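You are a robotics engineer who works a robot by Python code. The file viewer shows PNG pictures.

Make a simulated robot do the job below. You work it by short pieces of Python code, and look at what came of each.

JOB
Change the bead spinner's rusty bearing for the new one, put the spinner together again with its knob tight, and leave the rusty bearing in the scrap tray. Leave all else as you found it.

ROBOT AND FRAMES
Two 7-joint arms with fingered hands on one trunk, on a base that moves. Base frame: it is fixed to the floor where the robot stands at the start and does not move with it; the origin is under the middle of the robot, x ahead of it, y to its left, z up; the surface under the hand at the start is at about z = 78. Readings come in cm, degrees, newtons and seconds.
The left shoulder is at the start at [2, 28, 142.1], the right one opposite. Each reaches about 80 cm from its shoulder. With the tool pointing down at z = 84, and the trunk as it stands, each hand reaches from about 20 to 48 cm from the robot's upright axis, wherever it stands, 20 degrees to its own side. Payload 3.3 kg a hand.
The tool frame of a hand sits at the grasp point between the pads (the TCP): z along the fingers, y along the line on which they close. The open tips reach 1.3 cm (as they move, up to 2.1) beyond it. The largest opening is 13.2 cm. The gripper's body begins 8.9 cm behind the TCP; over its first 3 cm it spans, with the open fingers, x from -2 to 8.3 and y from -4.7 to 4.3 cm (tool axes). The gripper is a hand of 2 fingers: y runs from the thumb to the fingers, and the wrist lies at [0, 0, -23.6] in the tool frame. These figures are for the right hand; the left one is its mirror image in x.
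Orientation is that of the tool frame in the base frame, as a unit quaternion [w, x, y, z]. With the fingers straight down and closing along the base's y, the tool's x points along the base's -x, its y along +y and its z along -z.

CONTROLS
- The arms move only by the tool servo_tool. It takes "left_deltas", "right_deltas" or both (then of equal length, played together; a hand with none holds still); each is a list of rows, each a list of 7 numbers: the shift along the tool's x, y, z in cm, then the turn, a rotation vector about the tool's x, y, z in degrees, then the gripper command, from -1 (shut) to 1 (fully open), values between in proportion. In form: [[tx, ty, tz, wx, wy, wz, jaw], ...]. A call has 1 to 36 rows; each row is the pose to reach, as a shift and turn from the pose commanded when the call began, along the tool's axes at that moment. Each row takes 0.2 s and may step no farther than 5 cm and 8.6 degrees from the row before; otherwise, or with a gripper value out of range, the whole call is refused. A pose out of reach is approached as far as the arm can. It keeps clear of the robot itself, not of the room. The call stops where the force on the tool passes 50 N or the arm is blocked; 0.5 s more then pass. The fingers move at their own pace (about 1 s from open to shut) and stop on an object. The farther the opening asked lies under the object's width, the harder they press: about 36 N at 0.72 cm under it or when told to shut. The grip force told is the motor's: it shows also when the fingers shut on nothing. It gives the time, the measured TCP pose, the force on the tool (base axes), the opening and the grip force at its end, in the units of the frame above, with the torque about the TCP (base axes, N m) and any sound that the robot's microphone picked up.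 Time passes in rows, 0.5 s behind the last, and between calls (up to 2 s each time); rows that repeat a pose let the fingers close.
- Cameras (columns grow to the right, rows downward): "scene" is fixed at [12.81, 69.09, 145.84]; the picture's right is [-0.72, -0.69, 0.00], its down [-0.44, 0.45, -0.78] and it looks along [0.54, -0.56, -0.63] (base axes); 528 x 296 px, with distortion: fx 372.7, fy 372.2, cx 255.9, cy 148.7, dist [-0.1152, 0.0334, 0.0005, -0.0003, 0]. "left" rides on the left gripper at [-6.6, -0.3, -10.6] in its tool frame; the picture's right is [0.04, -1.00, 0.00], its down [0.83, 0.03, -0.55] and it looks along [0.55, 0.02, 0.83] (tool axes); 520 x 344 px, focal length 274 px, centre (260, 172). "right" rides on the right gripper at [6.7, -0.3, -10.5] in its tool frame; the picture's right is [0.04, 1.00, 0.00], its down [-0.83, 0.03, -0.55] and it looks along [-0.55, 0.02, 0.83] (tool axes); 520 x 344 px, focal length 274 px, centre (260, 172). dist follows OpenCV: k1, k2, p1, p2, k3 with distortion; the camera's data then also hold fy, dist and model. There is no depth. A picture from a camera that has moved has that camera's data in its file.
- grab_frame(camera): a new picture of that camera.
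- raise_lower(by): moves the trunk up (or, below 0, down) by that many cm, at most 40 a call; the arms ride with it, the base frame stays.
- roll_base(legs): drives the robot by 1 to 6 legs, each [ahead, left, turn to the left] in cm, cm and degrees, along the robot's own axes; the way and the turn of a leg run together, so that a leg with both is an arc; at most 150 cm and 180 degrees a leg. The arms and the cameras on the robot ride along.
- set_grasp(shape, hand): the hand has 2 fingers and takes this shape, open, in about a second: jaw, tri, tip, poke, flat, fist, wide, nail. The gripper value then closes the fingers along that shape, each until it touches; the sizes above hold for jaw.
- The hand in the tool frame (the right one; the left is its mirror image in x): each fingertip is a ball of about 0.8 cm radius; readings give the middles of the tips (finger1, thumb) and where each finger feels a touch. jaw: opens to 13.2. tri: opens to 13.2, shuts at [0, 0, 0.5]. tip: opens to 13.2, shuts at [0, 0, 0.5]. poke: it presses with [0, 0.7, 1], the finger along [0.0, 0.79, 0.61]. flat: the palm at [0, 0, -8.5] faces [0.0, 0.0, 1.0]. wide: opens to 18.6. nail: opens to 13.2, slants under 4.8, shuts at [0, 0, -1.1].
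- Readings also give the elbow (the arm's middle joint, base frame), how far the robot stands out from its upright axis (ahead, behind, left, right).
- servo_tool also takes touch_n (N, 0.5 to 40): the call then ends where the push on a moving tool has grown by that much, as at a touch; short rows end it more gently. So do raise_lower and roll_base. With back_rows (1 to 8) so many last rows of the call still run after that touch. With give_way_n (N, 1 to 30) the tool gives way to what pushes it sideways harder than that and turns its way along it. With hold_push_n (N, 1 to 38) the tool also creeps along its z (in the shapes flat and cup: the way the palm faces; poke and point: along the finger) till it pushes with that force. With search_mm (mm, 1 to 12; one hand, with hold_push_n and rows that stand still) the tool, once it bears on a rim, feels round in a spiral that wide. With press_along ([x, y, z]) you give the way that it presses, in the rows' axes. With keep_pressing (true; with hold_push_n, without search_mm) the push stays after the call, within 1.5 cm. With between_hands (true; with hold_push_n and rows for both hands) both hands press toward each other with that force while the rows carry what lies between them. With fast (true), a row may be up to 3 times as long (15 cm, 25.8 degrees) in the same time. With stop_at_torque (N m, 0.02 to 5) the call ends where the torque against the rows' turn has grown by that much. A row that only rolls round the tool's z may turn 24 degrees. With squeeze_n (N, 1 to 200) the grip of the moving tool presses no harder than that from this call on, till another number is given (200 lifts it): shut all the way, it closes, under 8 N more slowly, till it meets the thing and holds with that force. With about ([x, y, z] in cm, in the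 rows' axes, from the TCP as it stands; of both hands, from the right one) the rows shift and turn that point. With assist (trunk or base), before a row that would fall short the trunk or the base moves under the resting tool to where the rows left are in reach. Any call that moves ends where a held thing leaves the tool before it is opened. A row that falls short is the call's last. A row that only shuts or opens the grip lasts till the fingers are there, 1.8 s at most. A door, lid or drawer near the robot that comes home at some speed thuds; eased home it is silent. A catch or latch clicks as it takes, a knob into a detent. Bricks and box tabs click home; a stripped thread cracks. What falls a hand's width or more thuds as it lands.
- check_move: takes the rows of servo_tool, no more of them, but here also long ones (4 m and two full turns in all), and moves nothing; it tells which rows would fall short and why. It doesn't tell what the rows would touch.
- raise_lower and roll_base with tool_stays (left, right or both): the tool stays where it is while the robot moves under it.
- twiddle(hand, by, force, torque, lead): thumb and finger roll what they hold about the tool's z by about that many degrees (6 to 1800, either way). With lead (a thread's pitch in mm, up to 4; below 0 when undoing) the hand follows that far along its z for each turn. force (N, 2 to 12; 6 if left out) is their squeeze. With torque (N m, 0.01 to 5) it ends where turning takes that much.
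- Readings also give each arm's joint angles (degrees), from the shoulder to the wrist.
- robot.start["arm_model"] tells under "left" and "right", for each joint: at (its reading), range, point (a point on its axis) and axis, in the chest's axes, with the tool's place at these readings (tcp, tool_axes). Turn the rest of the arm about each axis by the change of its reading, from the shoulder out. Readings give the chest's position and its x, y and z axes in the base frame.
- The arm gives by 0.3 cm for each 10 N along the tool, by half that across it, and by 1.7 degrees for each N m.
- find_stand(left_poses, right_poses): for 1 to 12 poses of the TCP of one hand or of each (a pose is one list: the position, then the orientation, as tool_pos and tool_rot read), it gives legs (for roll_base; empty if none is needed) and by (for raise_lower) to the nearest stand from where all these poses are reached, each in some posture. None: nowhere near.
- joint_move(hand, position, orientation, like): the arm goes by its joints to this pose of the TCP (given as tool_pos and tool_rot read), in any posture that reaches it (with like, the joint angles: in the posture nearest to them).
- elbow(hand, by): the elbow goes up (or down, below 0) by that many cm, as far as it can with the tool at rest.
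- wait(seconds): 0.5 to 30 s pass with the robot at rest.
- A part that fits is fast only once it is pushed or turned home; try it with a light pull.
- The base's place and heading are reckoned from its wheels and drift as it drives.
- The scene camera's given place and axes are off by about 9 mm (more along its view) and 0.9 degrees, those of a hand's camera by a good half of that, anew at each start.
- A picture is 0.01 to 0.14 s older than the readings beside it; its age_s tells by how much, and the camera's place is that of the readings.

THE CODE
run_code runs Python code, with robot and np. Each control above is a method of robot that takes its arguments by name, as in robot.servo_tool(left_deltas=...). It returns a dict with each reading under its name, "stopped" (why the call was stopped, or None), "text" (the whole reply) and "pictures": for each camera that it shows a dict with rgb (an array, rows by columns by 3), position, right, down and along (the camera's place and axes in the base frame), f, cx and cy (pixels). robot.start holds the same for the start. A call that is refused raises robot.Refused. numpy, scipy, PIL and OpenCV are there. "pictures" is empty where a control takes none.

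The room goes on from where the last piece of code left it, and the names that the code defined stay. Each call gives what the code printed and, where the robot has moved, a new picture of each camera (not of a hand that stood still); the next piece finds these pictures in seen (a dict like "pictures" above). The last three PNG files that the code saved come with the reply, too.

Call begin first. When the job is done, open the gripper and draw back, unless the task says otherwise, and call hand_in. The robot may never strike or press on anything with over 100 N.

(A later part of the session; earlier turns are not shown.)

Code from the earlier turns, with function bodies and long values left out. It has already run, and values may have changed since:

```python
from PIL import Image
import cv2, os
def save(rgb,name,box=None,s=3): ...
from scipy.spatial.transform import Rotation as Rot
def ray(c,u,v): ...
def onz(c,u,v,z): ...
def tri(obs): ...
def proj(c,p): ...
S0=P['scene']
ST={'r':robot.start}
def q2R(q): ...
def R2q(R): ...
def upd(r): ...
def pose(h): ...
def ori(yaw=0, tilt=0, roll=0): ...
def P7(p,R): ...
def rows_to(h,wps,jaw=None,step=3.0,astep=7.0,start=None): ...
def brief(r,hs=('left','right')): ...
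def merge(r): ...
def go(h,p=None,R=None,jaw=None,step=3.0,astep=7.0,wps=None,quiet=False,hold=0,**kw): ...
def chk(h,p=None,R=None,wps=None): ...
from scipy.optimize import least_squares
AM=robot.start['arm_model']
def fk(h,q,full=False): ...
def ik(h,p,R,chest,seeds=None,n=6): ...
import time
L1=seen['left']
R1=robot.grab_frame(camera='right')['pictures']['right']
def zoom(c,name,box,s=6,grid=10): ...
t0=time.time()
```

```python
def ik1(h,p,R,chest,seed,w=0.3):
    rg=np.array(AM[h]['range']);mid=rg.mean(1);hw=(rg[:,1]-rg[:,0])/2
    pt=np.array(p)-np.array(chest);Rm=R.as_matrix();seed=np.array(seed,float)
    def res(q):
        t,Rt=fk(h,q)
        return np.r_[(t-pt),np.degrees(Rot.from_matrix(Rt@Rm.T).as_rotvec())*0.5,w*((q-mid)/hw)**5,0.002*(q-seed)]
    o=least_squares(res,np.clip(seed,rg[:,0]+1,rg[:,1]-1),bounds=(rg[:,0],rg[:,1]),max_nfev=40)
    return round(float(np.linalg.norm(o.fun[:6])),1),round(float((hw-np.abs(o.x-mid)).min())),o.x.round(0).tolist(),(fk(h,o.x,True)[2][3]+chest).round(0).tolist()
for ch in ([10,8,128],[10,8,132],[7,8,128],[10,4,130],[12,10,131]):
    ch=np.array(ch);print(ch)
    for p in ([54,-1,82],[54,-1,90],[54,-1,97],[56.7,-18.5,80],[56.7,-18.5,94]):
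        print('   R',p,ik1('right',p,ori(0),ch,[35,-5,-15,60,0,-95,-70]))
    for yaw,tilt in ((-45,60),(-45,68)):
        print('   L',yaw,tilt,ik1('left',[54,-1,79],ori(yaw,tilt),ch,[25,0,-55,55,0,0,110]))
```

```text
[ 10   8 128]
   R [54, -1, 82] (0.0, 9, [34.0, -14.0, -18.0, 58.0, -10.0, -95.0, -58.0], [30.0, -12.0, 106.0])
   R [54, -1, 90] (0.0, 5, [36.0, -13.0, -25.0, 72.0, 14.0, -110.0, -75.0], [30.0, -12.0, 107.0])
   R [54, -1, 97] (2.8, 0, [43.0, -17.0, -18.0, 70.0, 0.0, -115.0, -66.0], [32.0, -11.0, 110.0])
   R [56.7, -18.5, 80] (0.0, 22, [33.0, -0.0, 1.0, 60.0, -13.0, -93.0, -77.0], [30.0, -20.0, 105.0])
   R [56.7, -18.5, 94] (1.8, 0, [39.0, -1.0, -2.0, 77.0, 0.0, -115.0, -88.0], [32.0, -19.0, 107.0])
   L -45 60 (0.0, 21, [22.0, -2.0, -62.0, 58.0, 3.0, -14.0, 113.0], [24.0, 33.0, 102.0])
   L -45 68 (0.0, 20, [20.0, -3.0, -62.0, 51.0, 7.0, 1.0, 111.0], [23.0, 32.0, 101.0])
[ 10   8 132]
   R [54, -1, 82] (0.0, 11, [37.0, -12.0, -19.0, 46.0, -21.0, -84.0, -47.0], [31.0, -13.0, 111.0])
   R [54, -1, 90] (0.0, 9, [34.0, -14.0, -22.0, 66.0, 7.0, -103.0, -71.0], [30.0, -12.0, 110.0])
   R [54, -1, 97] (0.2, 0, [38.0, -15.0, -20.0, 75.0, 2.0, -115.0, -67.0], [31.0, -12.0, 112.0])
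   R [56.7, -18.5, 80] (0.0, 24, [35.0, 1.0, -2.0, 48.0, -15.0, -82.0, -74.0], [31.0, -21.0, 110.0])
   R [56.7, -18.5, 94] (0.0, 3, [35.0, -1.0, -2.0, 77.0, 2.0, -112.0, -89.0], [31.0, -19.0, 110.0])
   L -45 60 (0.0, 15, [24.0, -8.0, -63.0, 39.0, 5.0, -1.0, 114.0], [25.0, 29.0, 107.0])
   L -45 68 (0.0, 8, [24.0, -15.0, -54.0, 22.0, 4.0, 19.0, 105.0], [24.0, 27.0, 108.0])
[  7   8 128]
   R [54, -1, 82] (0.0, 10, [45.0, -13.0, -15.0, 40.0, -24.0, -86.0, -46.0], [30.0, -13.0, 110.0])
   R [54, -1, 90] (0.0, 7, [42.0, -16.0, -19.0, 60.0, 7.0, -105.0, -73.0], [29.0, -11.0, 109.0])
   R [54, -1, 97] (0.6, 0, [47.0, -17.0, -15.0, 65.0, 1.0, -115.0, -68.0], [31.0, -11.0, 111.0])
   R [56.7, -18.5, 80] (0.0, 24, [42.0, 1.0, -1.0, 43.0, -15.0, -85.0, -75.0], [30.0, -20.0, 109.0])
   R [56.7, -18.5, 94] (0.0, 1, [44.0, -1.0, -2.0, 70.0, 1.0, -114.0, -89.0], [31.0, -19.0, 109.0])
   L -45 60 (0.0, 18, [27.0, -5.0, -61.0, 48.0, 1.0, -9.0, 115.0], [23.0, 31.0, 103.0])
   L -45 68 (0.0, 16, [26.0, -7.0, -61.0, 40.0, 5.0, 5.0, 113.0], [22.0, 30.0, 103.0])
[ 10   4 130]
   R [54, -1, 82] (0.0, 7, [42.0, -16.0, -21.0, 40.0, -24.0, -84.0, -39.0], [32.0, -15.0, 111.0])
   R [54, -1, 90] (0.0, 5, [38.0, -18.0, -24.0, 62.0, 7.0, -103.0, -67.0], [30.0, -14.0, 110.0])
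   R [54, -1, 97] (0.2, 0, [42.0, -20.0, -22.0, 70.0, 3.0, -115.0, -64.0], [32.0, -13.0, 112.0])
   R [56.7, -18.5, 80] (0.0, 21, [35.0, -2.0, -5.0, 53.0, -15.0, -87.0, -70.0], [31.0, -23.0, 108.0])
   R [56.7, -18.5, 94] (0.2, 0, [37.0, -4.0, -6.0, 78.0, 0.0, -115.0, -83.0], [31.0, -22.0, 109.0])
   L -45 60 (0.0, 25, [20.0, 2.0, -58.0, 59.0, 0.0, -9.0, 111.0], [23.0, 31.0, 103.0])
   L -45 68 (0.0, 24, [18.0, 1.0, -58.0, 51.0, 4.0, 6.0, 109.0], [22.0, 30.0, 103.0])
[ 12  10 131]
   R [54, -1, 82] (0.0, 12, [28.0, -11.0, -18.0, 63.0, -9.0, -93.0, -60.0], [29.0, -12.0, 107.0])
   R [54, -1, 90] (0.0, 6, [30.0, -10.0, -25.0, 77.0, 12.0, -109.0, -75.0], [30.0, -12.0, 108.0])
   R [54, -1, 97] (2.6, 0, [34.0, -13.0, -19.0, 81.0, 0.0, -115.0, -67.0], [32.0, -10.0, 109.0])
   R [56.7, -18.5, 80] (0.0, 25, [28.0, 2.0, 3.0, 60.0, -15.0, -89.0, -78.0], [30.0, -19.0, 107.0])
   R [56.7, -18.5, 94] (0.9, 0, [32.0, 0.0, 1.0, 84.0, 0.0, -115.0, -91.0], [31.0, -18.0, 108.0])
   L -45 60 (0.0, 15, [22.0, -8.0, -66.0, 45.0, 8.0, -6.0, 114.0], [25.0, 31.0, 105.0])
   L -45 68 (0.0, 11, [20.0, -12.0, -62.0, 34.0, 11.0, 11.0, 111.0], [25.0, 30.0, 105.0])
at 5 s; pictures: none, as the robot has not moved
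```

```python
r=merge(robot.roll_base(legs=[[0,6,0],[10,0,0]],touch_n=10));brief(r);print(r['robot x, y, heading'])
r=merge(robot.raise_lower(by=-5,touch_n=10));brief(r);print(r['chest position'])
```

```text
t 9.7 stopped: None
  left [46.9, 23.16, 109.49] z [0.717, -0.141, -0.682] y [0.144, 0.988, -0.053] F [-0.7, 0.1, -0.4] T [-0.03, 0.0, 0.03] gap 13.18 gf 0.0
    q [12.0, 35.4, -41.4, 138.4, -33.0, -82.9, 171.6] elbow [18.67, 49.27, 118.39] tips [[0.06, 7.48, 0.49], [0.02, -7.47, 0.55]]
  right [46.4, -11.85, 99.79] z [0.004, 0.004, -1.0] y [-0.002, 1.0, 0.004] F [0.6, 0.1, 0.0] T [-0.03, -0.01, -0.04] gap 13.2 gf 0.0
    q [13.7, -5.9, -12.9, 100.9, -5.5, -115.3, -71.1] elbow [21.28, -18.6, 114.62] tips [[-0.04, 7.36, 0.49], [-0.08, -7.32, 0.57]]
[9.93, 5.68, 0.2]
t 13.3 stopped: None
  left [46.84, 23.19, 104.6] z [0.719, -0.14, -0.681] y [0.144, 0.988, -0.051] F [0.1, 0.0, 0.0] T [0.01, 0.02, 0.01] gap 13.18 gf 0.0
    q [12.1, 35.4, -41.3, 138.4, -33.4, -82.9, 171.9] elbow [18.97, 49.27, 113.32] tips [[0.06, 7.48, 0.49], [0.02, -7.47, 0.55]]
  right [46.31, -11.98, 95.04] z [0.004, 0.004, -1.0] y [-0.002, 1.0, 0.004] F [-0.2, -0.4, -0.7] T [-0.01, -0.04, -0.02] gap 13.2 gf 0.0
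    q [13.8, -5.8, -13.1, 100.9, -5.2, -115.2, -71.2] elbow [21.47, -18.89, 109.74] tips [[-0.04, 7.36, 0.49], [-0.08, -7.32, 0.57]]
[10.12, 5.97, 137.02]
at 13 s; pictures: scene, right, left
```

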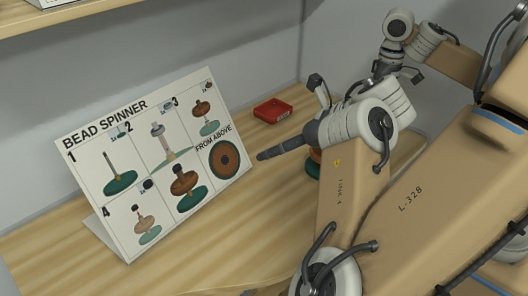

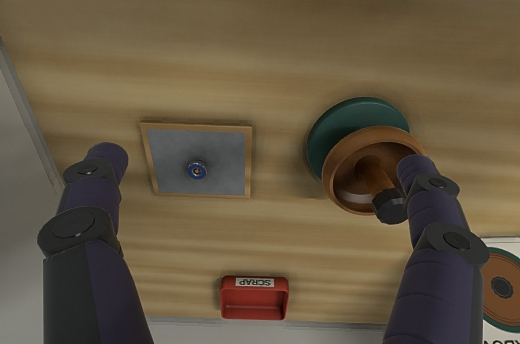

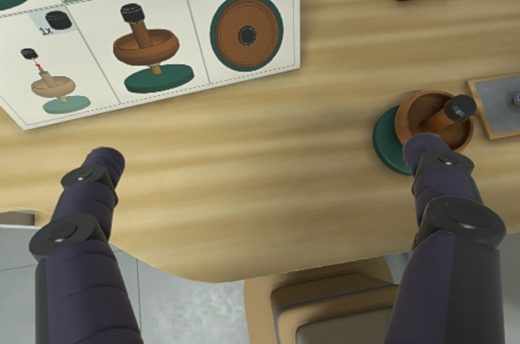

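```python
ch=np.array(ST['r']['chest position'])
for p,t in (([52,25,105],75),([55,25,112],90),([54,25,116],110)):
    print(ik1('left',p,ori(0,t),ch,ST['r']['left_joint angles']))
    chk('left',p,ori(0,t))
```

```text
(8.2, 0, [83.0, 19.0, -147.0, 115.0, 60.0, -87.0, 172.0], [39.0, 42.0, 131.0])
left hand would fall short: row 1, 2, 3, 4 (row 1: joint 7 at its end (1 is at the shoulder); short by 1.3 cm and 7.0 degrees; another posture of the arm reaches the last pose; with assist the robot looks for a place from which the rows are in reach)
left fingertips at the last pose, as now bent (base frame): [[52.4, 32.4, 104.8], [52.4, 17.5, 104.8]]
(12.9, 0, [15.0, 2.0, 2.0, 144.0, -84.0, -84.0, 172.0], [22.0, 35.0, 110.0])
left hand would fall short: row 1, 2, 3, 4, 5, 6 (row 1: joint 7 at its end (1 is at the shoulder); short by 1.5 cm and 7.0 degrees; another posture of the arm reaches the last pose; with assist the robot looks for a place from which the rows are in reach)
left fingertips at the last pose, as now bent (base frame): [[55.5, 32.4, 111.9], [55.4, 17.5, 111.9]]
(19.1, 0, [24.0, 2.0, -2.0, 144.0, -84.0, -87.0, 172.0], [26.0, 35.0, 112.0])
left hand would fall short: row 1, 2, 3, 4, 5, 6, 7, 8 (row 1: joint 7 at its end (1 is at the shoulder); short by 1.6 cm and 8.0 degrees; another posture of the arm reaches the last pose; with assist the robot looks for a place from which the rows are in reach)
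left fingertips at the last pose, as now bent (base frame): [[54.4, 32.4, 116.1], [54.4, 17.5, 116.1]]
at 13 s; pictures: scene
```

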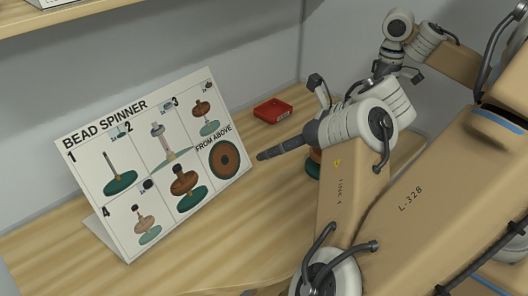

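```python
R2=seen['right'] if 'right' in seen else robot.grab_frame(camera='right')['pictures']['right']
chk('right',[52,-8,106],ori(25,45))
r=go('right',[52,-8,106],ori(25,45))
c=r['pictures']['right'];R3=c
Image.fromarray(c['rgb'][::-1,::-1]).resize((1560,1032),Image.BICUBIC).save('a.png')
```

```text
right hand would fall short: row 6 (row 6: the arm would meet the robot's body; short by 0.6 cm and 2.0 degrees; another posture of the arm reaches the last pose; with assist the robot looks for a place from which the rows are in reach)
right fingertips at the last pose, as now bent (base frame): [[49.2, -1.2, 105.5], [55.5, -14.6, 105.5]]
t 15.6 stopped: None
  right [50.97, -8.6, 103.61] z [0.552, 0.227, -0.802] y [-0.347, 0.938, 0.027] F [-0.3, -0.1, -0.4] T [0.0, 0.01, -0.02] gap 13.2 gf 0.1
    q [0.6, -10.0, -9.4, 126.0, -8.3, -92.4, -95.0] elbow [14.81, -16.65, 108.27] tips [[-0.04, 7.36, 0.49], [-0.08, -7.32, 0.57]]
   > right hand out of reach, approached as far as the arm can: row 7 (row 7: the arm would meet the robot's body; short by 0.8 cm and 3.0 degrees)
   > right joints allow a turn about the tool's z of: [300.0, 0.0]
Traceback (most recent call last):
  File "code13", line 5, in <module>
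    c=r['pictures']['right'];R3=c
      ~~~~~~~~~~~~~^^^^^^^^^
KeyError: 'right'
at 16 s; pictures: scene, right
```

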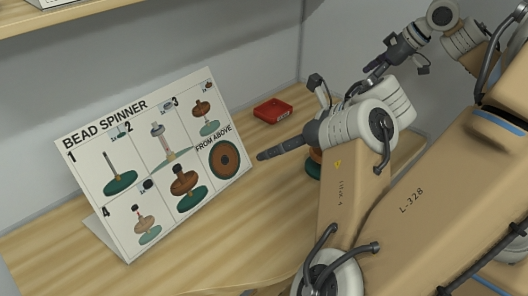

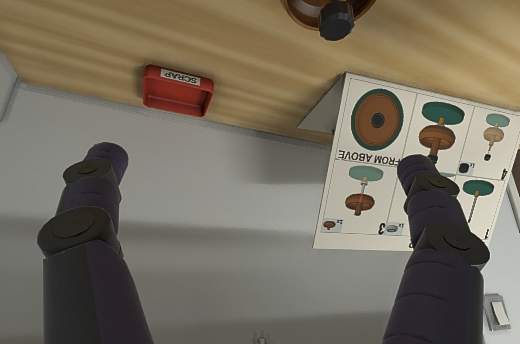

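```python
def snap(cam): return robot.grab_frame(camera=cam)['pictures'][cam]
R3=seen['right']
chk('right',[64,-14,112],ori(10,70))
r=go('right',[64,-14,112],ori(10,70))
R4=snap('right')
Image.fromarray(R4['rgb'][::-1,::-1]).resize((1560,1032),Image.BICUBIC).save('a.png')
```

```text
right hand would fall short: row 2, 3, 4, 5 (row 2: the arm would meet the robot's body; short by 2.2 cm and 5.0 degrees; another posture of the arm reaches the last pose; with assist the robot looks for a place from which the rows are in reach)
right fingertips at the last pose, as now bent (base frame): [[63.2, -6.8, 112.0], [65.8, -21.4, 112.0]]
t 16.4 stopped: None
  right [54.52, -10.32, 106.13] z [0.682, 0.222, -0.697] y [-0.3, 0.954, 0.011] F [0.3, -0.7, -0.2] T [-0.02, 0.01, 0.01] gap 13.2 gf 0.1
    q [1.2, -11.0, -6.0, 125.8, -6.5, -83.3, -98.5] elbow [15.33, -16.37, 108.65] tips [[-0.04, 7.36, 0.49], [-0.08, -7.32, 0.57]]
   > right hand out of reach, approached as far as the arm can: row 2 (row 2: the arm would meet the robot's body; short by 0.8 cm and 2.0 degrees)
   > right joints allow a turn about the tool's z of: [320.0, 0.0]
at 16 s; pictures: scene, right, a.png
```

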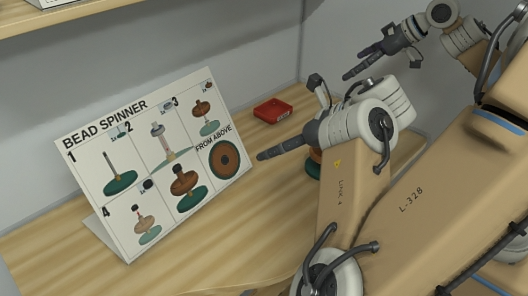

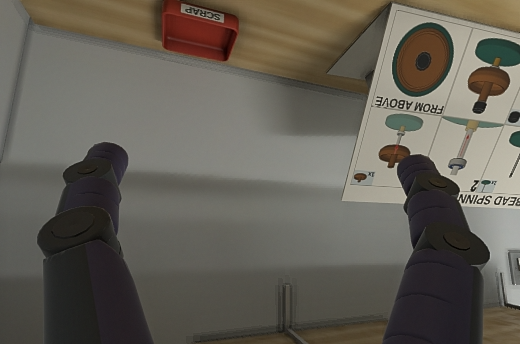

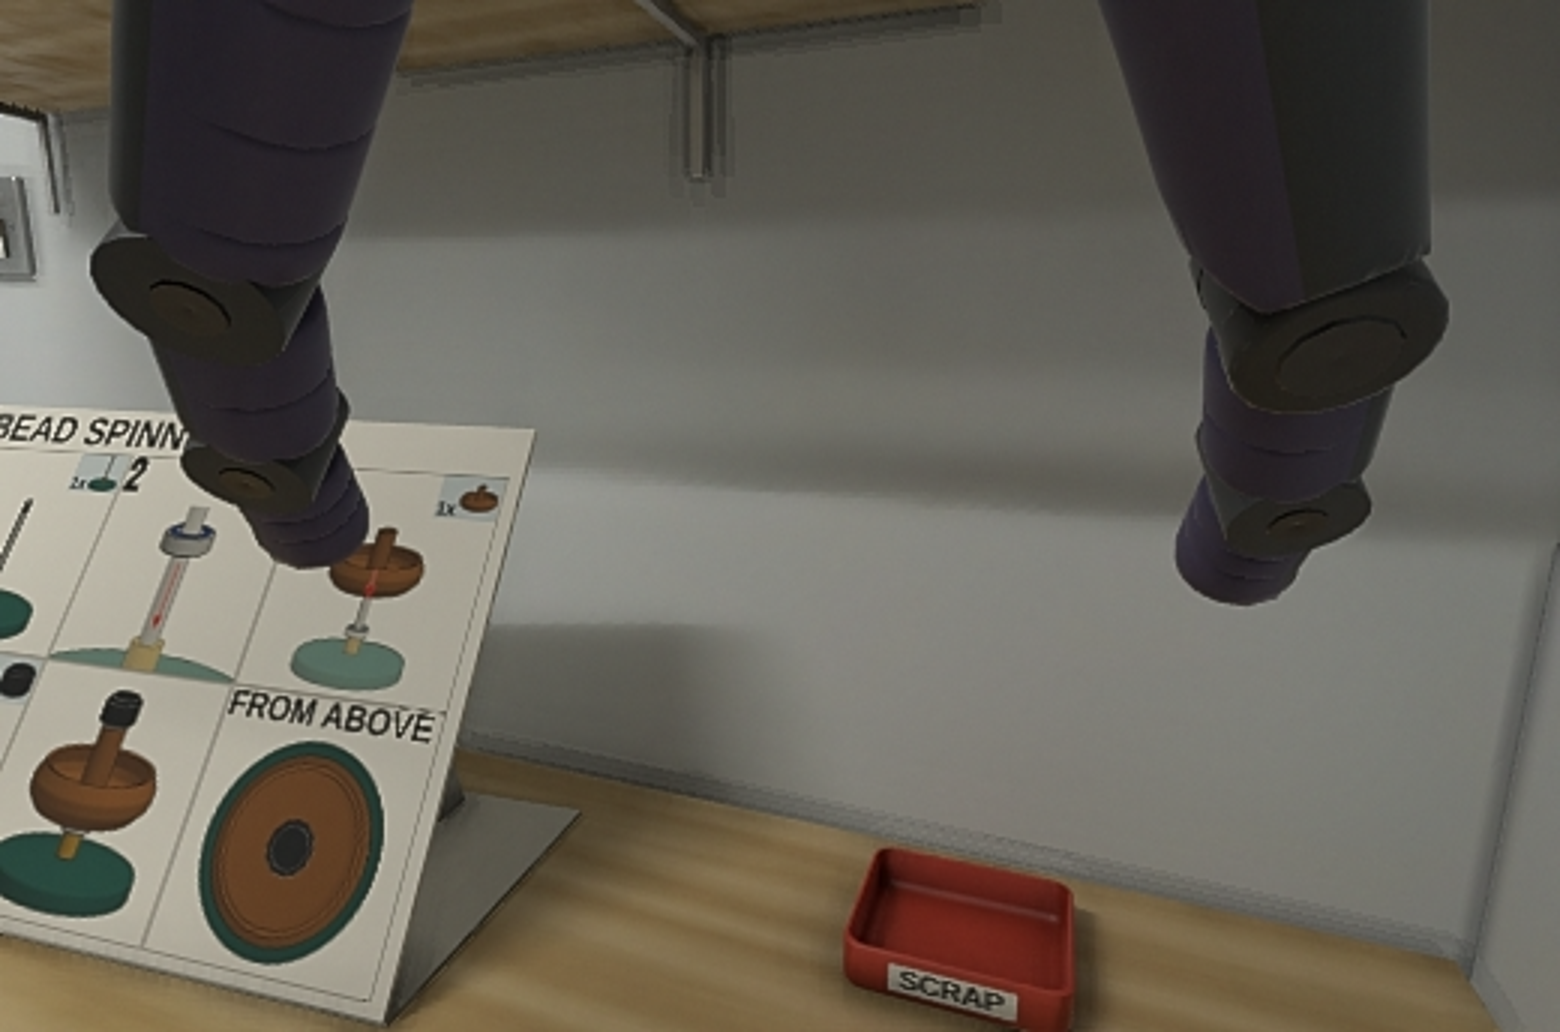

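```python
def onx(c,u,v,x):
    o,d=ray(c,u,v);return o+d*(x-o[0])/d[0]
def fl(X,Y): return 519-(X/3-0.33),343-(Y/3-0.33)
print('wall foot',onz(R4,*fl(1470,975),78),onz(R4,*fl(700,795),78))
print('shelf',onx(R4,*fl(980,5),91),onx(R4,*fl(700,35),91),onx(R4,*fl(700,180),91))
for p in [(0,40),(145,0)]: print(onz(S0,*p,125),onz(S0,*p,130))
zoom(R4,'a.png',(150,0,250,70),8);zoom(R2,'b.png',(205,260,305,330),8)
r=go('right',[46,-10,94],ori(0,0))
```

```text
wall foot [ 90.48 -36.63  78.  ] [92.53  8.11 78.  ]
shelf [ 91.    -8.55 127.23] [ 91.     7.48 127.37] [ 91.     7.47 119.34]
[ 77.55  58.58 125.  ] [ 62.02  61.1  130.  ]
[ 76.32  32.98 125.  ] [ 61.08  41.64 130.  ]
t 18.2 stopped: None
  right [46.29, -10.02, 93.9] z [0.006, -0.002, -1.0] y [-0.004, 1.0, -0.002] F [-0.9, -0.1, -0.5] T [-0.06, -0.01, 0.03] gap 13.2 gf 0.1
    q [14.8, -3.9, -20.9, 98.5, 3.4, -113.3, -72.1] elbow [21.76, -19.4, 109.83] tips [[-0.04, 7.36, 0.49], [-0.08, -7.32, 0.57]]
   > right joints allow a turn about the tool's z of: [260.0, -60.0]
at 18 s; pictures: scene, right, a.png, b.png
```

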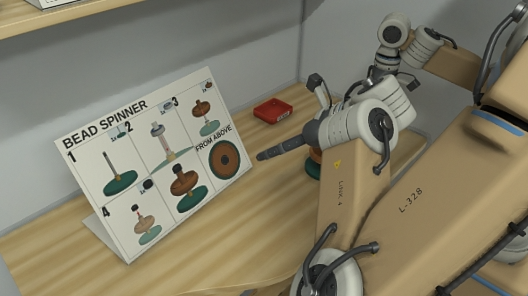

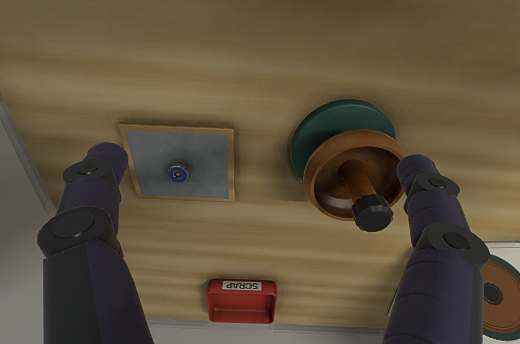

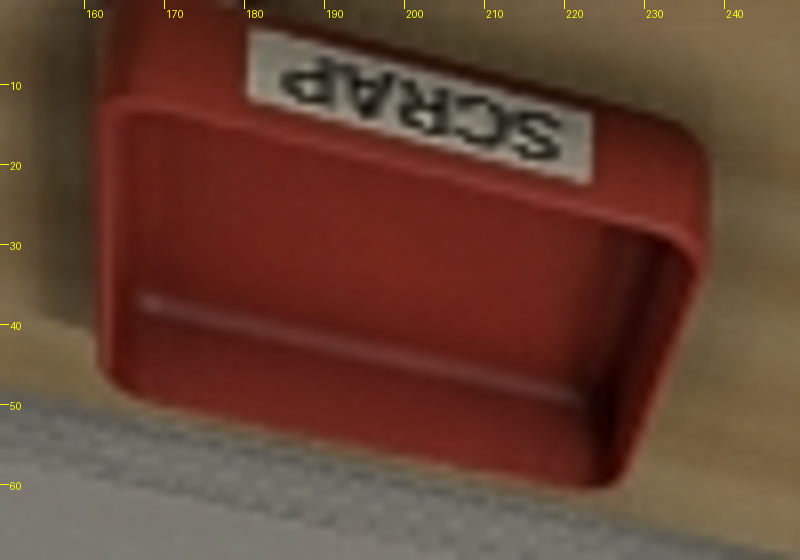

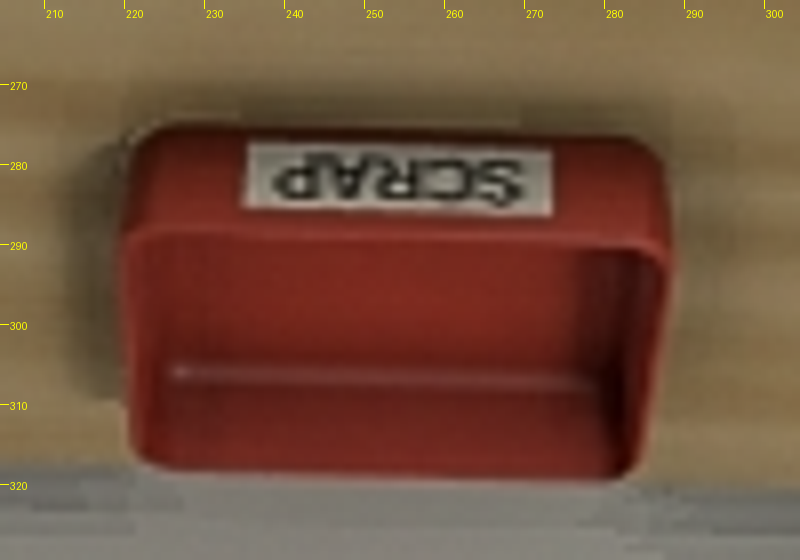

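```python
CAL=[]
def calshot(p,R):
    r=go('right',p,R,quiet=True,hold=1)
    c=snap('right');c['pose']=pose('right');CAL.append(c)
    print(r['stopped'],r['right_tool_pos'],r['right_elbow'],r['right_joint angles'],'short' in r['text'])
for p,R in [([54,-17,91],ori(0)),([56,-18,86],ori(0)),([56,-18,89],ori(40)),([56,-18,89],ori(-45)),([56,-18,87],ori(-90)),([56,-18,91],ori(-135)),([56,-18,88],ori(-180))]:
    calshot(p,R)
def sheet(ims,name,cols=2):
    ims=[Image.fromarray(i) if isinstance(i,np.ndarray) else i for i in ims]
    w=max(i.width for i in ims);h=max(i.height for i in ims);rows=(len(ims)+cols-1)//cols
    S=Image.new('RGB',(w*cols,h*rows))
    for k,i in enumerate(ims): S.paste(i,((k%cols)*w,(k//cols)*h))
    S.save(name)
sheet([c['rgb'] for c in CAL],'a.png',3)
```

```text
None [53.9, -17.05, 90.98] [26.84, -20.13, 112.03] [25.6, -3.0, -6.2, 76.2, 0.9, -101.7, -83.8] False
None [56.17, -17.9, 85.88] [28.94, -20.59, 113.71] [30.5, -2.7, -4.5, 58.0, -0.3, -88.2, -84.6] False
None [55.92, -18.26, 89.18] [29.12, -20.97, 113.39] [30.5, -1.9, 0.0, 64.8, -21.5, -95.1, -107.2] False
None [55.93, -17.89, 89.09] [29.04, -19.94, 113.29] [30.5, -3.4, -7.9, 64.4, 16.1, -95.1, -52.6] False
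None [56.1, -17.96, 86.91] [30.62, -18.2, 114.7] [33.8, -7.5, -7.6, 53.4, 40.7, -86.6, -29.9] False
None [56.14, -18.07, 90.96] [31.95, -17.98, 116.32] [39.0, -6.8, -15.7, 52.6, 67.3, -94.7, -5.9] False
None [55.81, -17.78, 88.03] [33.03, -14.99, 118.03] [42.5, -14.2, 4.4, 42.1, 68.2, -75.7, 28.8] False
at 31 s; pictures: scene, right, a.png
```

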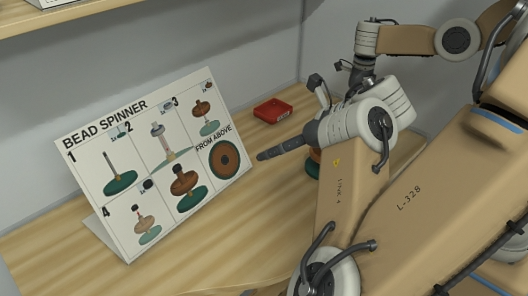

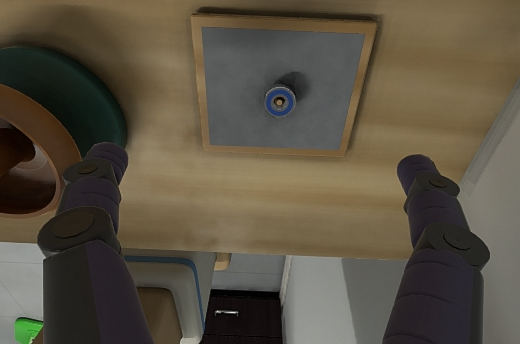

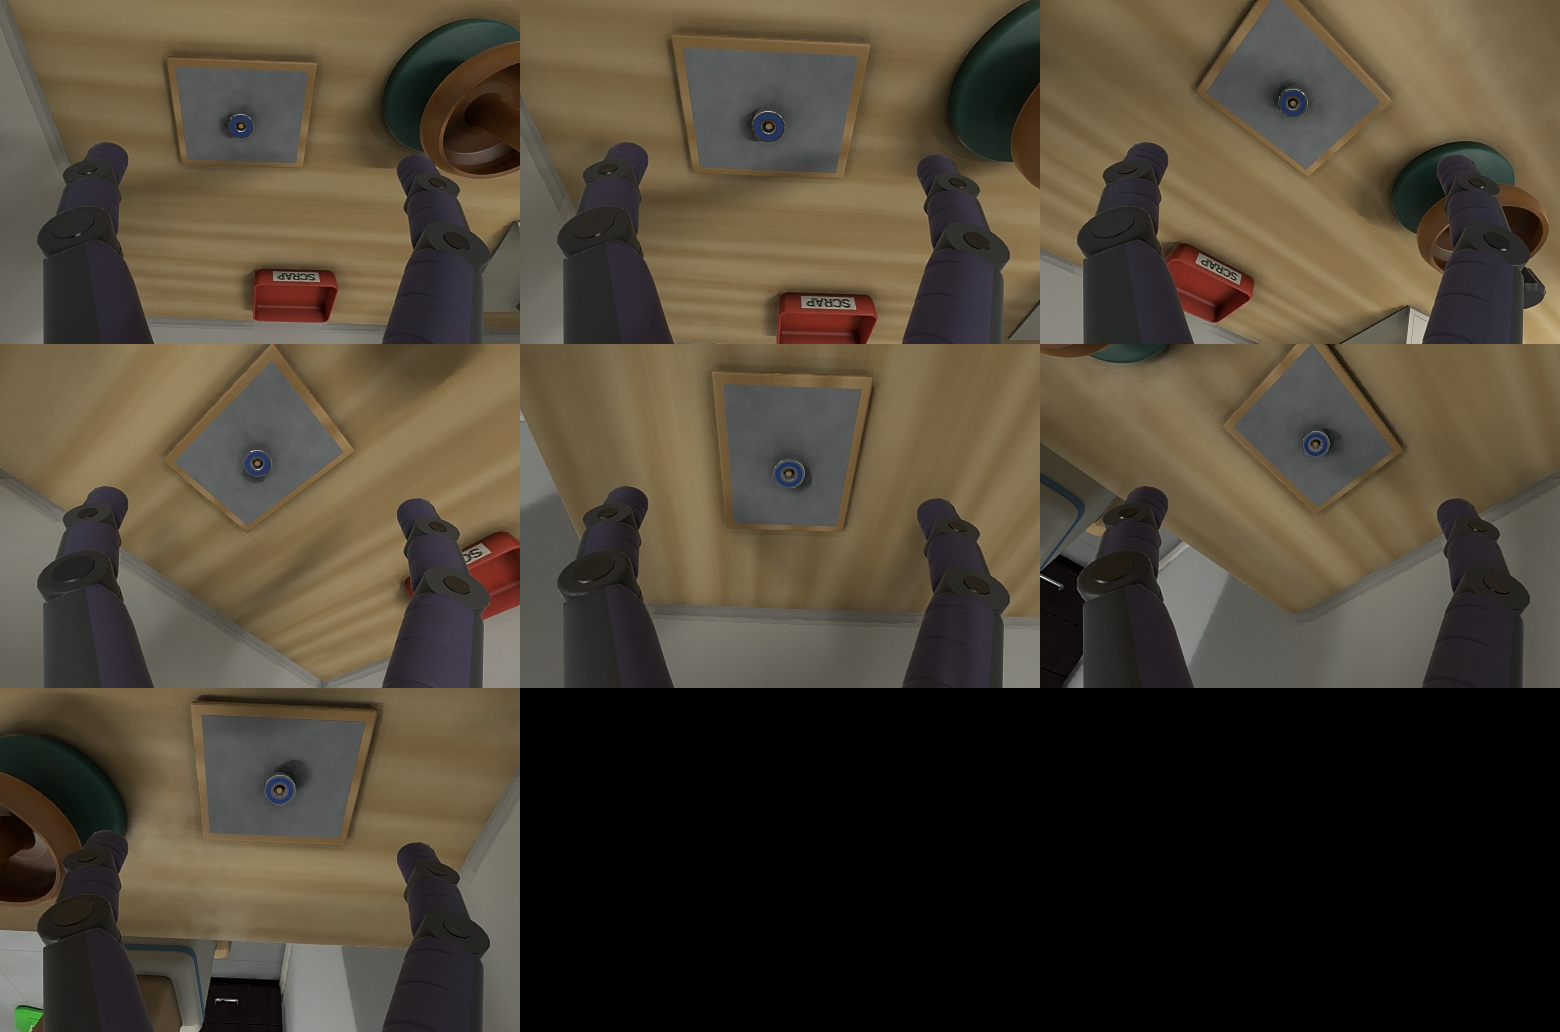

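```python
for p,R in [([57,-18,87],ori(0,25,180)),([57,-18,88],ori(0,15,90)),([52,-18,86],ori(0,0)),([54,-18,83.5],ori(0,-15))]:
    calshot(p,R)
sheet([c['rgb'] for c in CAL[7:]],'a.png',2)
```

```text
None [56.93, -18.11, 87.03] [20.39, -18.41, 109.11] [11.1, -7.7, -3.8, 83.9, 22.9, -68.7, 70.7] False
None [57.04, -18.05, 87.99] [24.5, -23.09, 110.66] [19.8, 2.3, -6.6, 78.1, -19.5, -81.8, 25.9] False
None [52.06, -17.84, 86.05] [29.35, -24.23, 113.56] [31.1, 3.5, -1.1, 57.7, -67.4, -86.1, -23.4] False
None [53.85, -18.05, 83.59] [36.78, -21.48, 121.63] [52.3, -1.6, -4.3, 11.2, -15.1, -75.8, -72.3] True
at 41 s; pictures: scene, right, a.png
```

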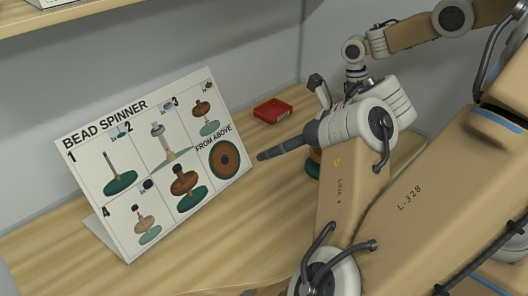

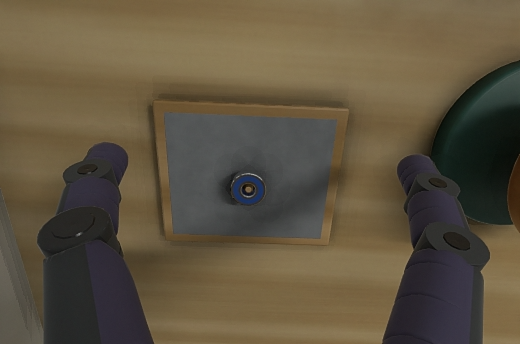

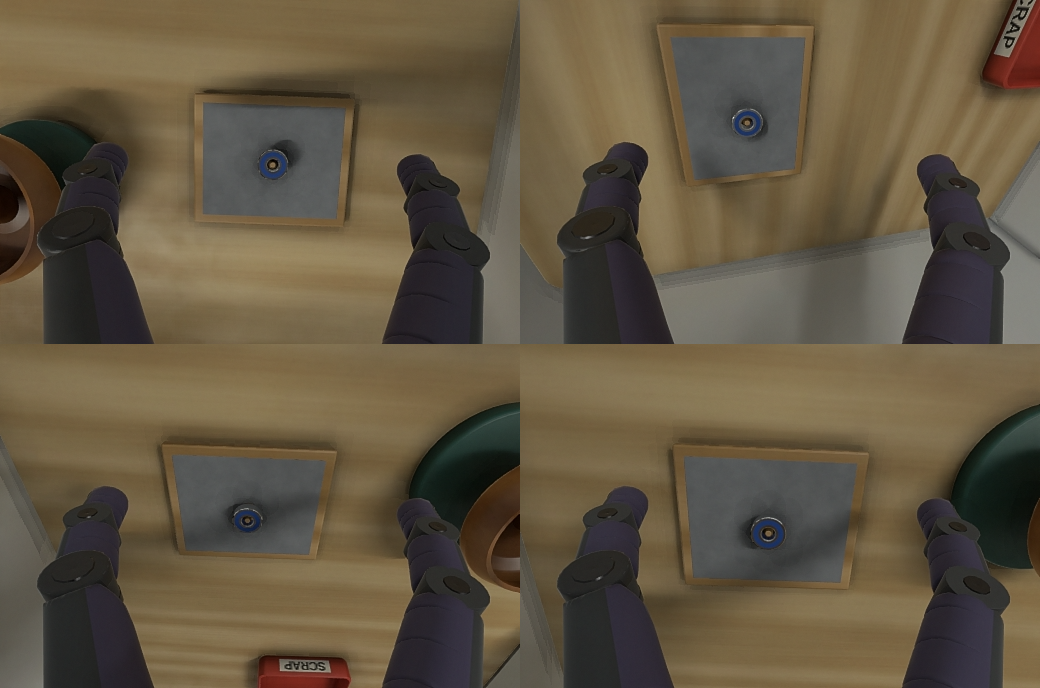

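```python
go('right',[52,-16,90],ori(0,0))
from scipy import ndimage as ndi
MAT0=np.array([[60.8,-13.25,79.2],[60.8,-23.7,79.2],[52.43,-23.65,79.2],[52.43,-13.25,79.2]])
def matcorners(c,M=MAT0):
    f=c['rgb'].astype(float);s=(f[...,0]-f[...,2])/(f.sum(2)+1)
    uv=proj(c,M);lines=[]
    for k in range(4):
        a,b=uv[k],uv[(k+1)%4];d=(b-a)/np.linalg.norm(b-a);n=np.array([d[1],-d[0]])
        if n@((a+b)/2-uv.mean(0))<0:n=-n
        pts=[]
        for t in np.linspace(.12,.88,30):
            p=a+(b-a)*t;ts=np.arange(-14,14,.25);xy=p+ts[:,None]*n
            if xy.min()<1 or xy[:,0].max()>518 or xy[:,1].max()>342: continue
            v=ndi.map_coordinates(s,[xy[:,1],xy[:,0]],order=1)
            lo=np.median(v[:8]);hi=np.percentile(v,90)
            if hi-lo<0.1 or abs(lo)>0.06: continue
            th=(lo+hi)/2;i=np.argmax(v>th)
            if i==0: continue
            pts.append(p+(ts[i-1]+.25*(th-v[i-1])/(v[i]-v[i-1]))*n)
        if len(pts)<8: lines.append(None);continue
        vx,vy,x0,y0=cv2.fitLine(np.array(pts,np.float32),cv2.DIST_HUBER,0.3,.01,.01).ravel()
        lines.append(np.cross([x0,y0,1],[x0+vx,y0+vy,1]))
    out=[]
    for k in range(4):
        l1,l2=lines[k-1],lines[k]
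        if l1 is None or l2 is None: out.append([np.nan]*2);continue
        x=np.cross(l1.astype(float),l2.astype(float));out.append(x[:2]/x[2])
    return np.array(out)
def bluering(c,near):
    f=c['rgb'].astype(float);s=(f[...,2]-f[...,0])/(f.sum(2)+1)
    yy,xx=np.mgrid[:344,:520];m=(s>0.10)&((xx-near[0])**2+(yy-near[1])**2<32**2)
    pts=np.c_[xx[m],yy[m]].astype(np.int32);hull=cv2.convexHull(pts);M=cv2.moments(hull)
    return np.array([M['m10']/M['m00'],M['m01']/M['m00']])
OBS=[]
for c in CAL:
    o=np.vstack([matcorners(c),bluering(c,proj(c,[56.7,-18.5,80.5]))]);OBS.append(o)
def corr(c,x):
    A=np.array([c['right'],c['down'],c['along']],float).T
    A2=A@Rot.from_rotvec(np.radians(x[3:6])).as_matrix()
    d=dict(c);d['position']=np.array(c['position'])+A@x[:3];d['right'],d['down'],d['along']=A2.T
    return d
def res(x):
    pts=x[6:].reshape(-1,3);r=[]
    for c,o in zip(CAL,OBS): r.append(np.nan_to_num((proj(corr(c,x),pts)-o)).ravel())
    return np.r_[np.concatenate(r),x[:3]/0.5*0.5,x[3:6]/0.5*0.5]
o=least_squares(res,np.r_[np.zeros(6),MAT0.ravel(),56.7,-18.5,80.5],loss='soft_l1')
XR=o.x[:6];print(XR,o.x[6:].reshape(-1,3));print(np.abs(o.fun[:-6]).reshape(len(CAL),-1).max(1),np.sqrt((o.fun**2).mean()))
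print(np.sqrt(np.diag(np.linalg.inv(o.jac.T@o.jac)))[:9]*0.5)
PTS=o.x[6:].reshape(-1,3)
sheet([zoom(CAL[i],None,(int(OBS[i][4,0])-35,int(OBS[i][4,1])-35,int(OBS[i][4,0])+35,int(OBS[i][4,1])+35),8) for i in (1,6,9,10)],'a.png')
```

```text
t 42.4 stopped: None
  right [51.85, -15.89, 90.13] z [0.004, -0.006, -1.0] y [0.004, 1.0, -0.006] F [0.7, 0.0, -0.4] T [0.02, 0.0, 0.02] gap 13.21 gf 0.1
    q [33.1, -7.2, 16.5, 61.1, -84.4, -105.1, -15.9] elbow [30.08, -19.63, 114.51] tips [[-0.04, 7.36, 0.49], [-0.08, -7.32, 0.57]]
   > right joints allow a turn about the tool's z of: [310.0, -150.0]
[-0.14 -0.38 -0.45 -0.42 -0.01 -1.31] [[ 60.74 -13.53  78.8 ]
 [ 60.95 -24.23  78.86]
 [ 52.26 -24.43  78.83]
 [ 52.05 -13.7   78.76]
 [ 56.51 -18.99  80.26]]
[0.86 0.37 0.64 0.45 0.28 0.64 1.73 0.61 0.51 0.68 0.89] 0.4265515825063312
[0.06 0.06 0.05 0.15 0.16 0.14 0.03 0.03 0.08]
at 42 s; pictures: scene, right, a.png
```

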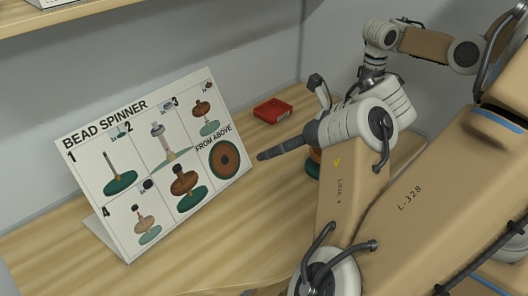

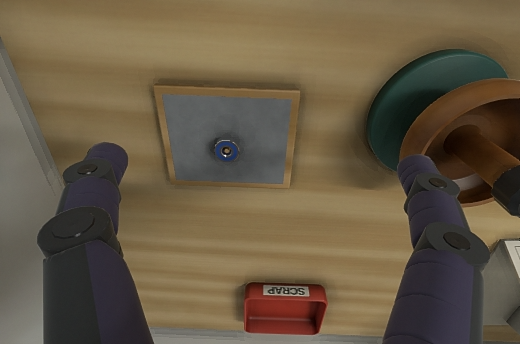

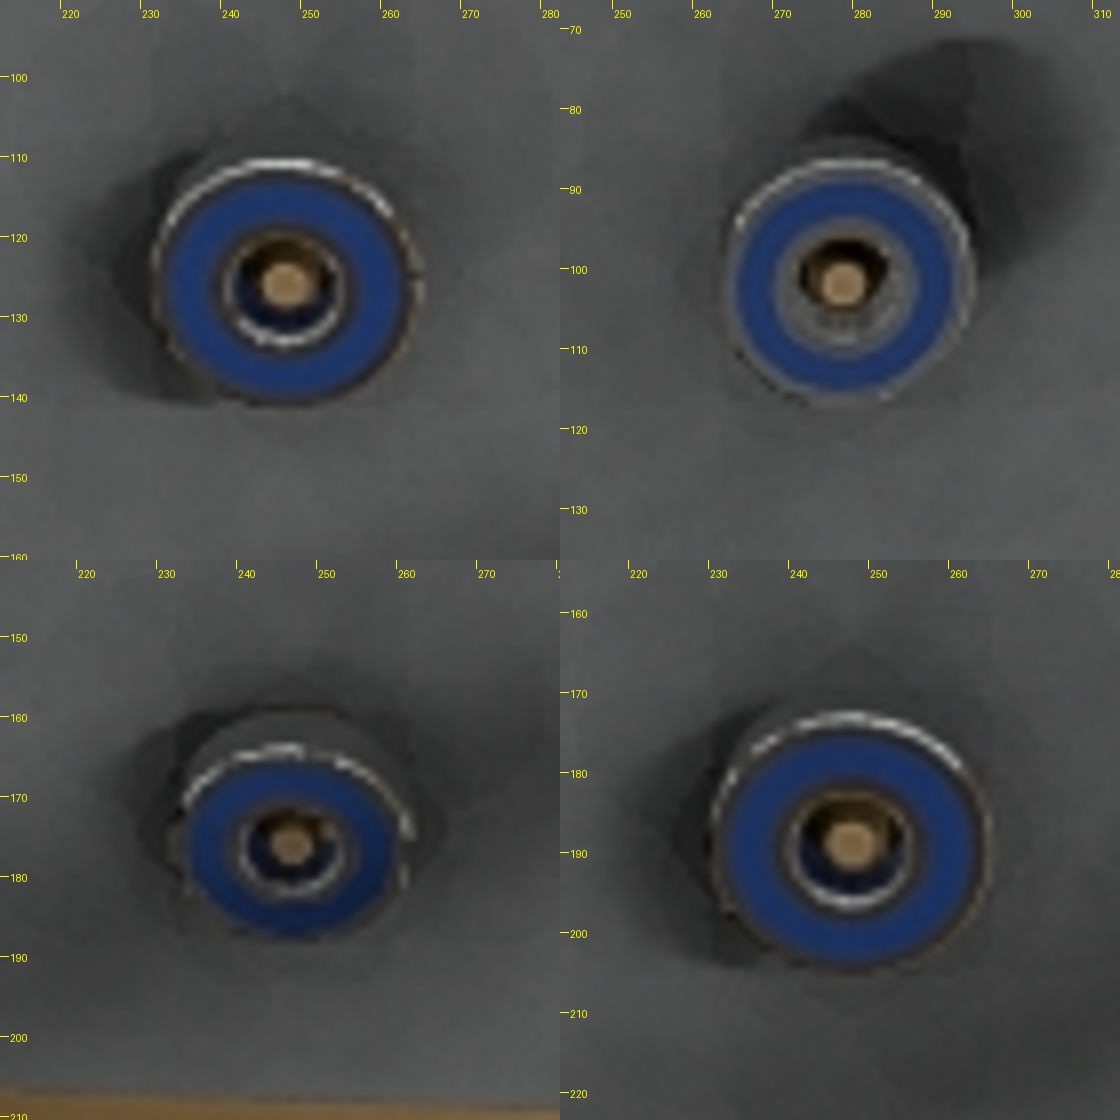

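```python
_snap=snap
def snap(cam):
    c=robot.grab_frame(camera=cam)['pictures'][cam]
    if cam=='right': c=corr(c,XR)
    if cam=='left' and 'XL' in globals(): c=corr(c,XL)
    if cam!='scene': c['pose']=pose(cam)
    return c
r=merge(robot.joint_move(hand='right',position=[51,-14,94],orientation=R2q(ori(0)),like=[25,-3,-10,80,0,-105,-80]));brief(r,('right',))
SP=[]
for p,R in [([48,-2,95],ori(0)),([54,-1.5,94],ori(0)),([54,-1.5,94],ori(50)),([54,-1.5,94],ori(-70))]:
    r=go('right',p,R,hold=1);SP.append(snap('right'))
sheet([zoom(c,None,(130,20,390,280),3,20) for c in SP],'a.png')
```

```text
t 44.9 stopped: None
  right [50.95, -14.04, 94.06] z [-0.004, -0.004, -1.0] y [0.002, 1.0, -0.004] F [-0.5, 0.7, -0.2] T [0.01, -0.03, 0.03] gap 13.21 gf 0.1
    q [21.7, -5.0, -9.5, 88.2, -3.6, -110.4, -75.7] elbow [24.83, -19.32, 111.13] tips [[-0.04, 7.36, 0.49], [-0.08, -7.32, 0.57]]
t 47.2 stopped: None
  right [47.94, -2.07, 95.06] z [0.0, 0.0, -1.0] y [0.002, 1.0, 0.0] F [0.0, 0.3, 0.2] T [0.05, 0.03, -0.03] gap 13.21 gf 0.1
    q [28.2, -7.1, -43.8, 82.6, 39.9, -112.6, -84.9] elbow [27.23, -16.65, 112.83] tips [[-0.04, 7.36, 0.49], [-0.08, -7.32, 0.57]]
   > right joints allow a turn about the tool's z of: [270.0, 0.0]
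t 47.9 stopped: None
  right [48.17, -1.98, 95.12] z [0.0, 0.0, -1.0] y [0.002, 1.0, 0.0] F [0.1, -0.5, -0.2] T [-0.02, -0.02, 0.01] gap 13.21 gf 0.0
    q [28.3, -7.3, -43.4, 82.2, 39.7, -112.4, -85.2] elbow [27.3, -16.42, 112.49] tips [[-0.04, 7.36, 0.49], [-0.08, -7.32, 0.57]]
   > right hand out of reach, approached as far as the arm can: row 1 (row 1: the arm would meet the robot's body; short by 1.9 cm and 0.0 degrees)
   > right joints allow a turn about the tool's z of: [270.0, 0.0]
t 48.9 stopped: None
  right [48.8, -1.72, 94.73] z [-0.002, 0.002, -1.0] y [-0.11, 0.994, 0.002] F [-1.0, 0.7, 0.4] T [-0.01, 0.0, 0.02] gap 13.21 gf 0.1
    q [32.0, -8.0, -47.8, 76.7, 53.2, -112.9, -101.7] elbow [28.56, -16.17, 113.83] tips [[-0.04, 7.36, 0.49], [-0.08, -7.32, 0.57]]
   > right hand out of reach, approached as far as the arm can: row 2 (row 2: the arm would meet the robot's body; short by 0.7 cm and 6.0 degrees)
   > right joints allow a turn about the tool's z of: [280.0, 0.0]
t 49.5 stopped: None
  right [48.77, -1.86, 94.82] z [0.004, 0.008, -1.0] y [-0.102, 0.995, 0.008] F [-0.2, -0.1, 0.2] T [0.0, 0.01, 0.03] gap 13.21 gf 0.1
    q [31.7, -7.9, -47.4, 76.9, 53.4, -112.5, -101.5] elbow [28.35, -16.11, 113.58] tips [[-0.04, 7.36, 0.49], [-0.08, -7.32, 0.57]]
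   > right hand out of reach, approached as far as the arm can: row 1 (row 1: the arm would meet the robot's body; short by 0.5 cm and 7.0 degrees)
   > right joints allow a turn about the tool's z of: [280.0, 0.0]
at 50 s; pictures: scene, right, a.png
```

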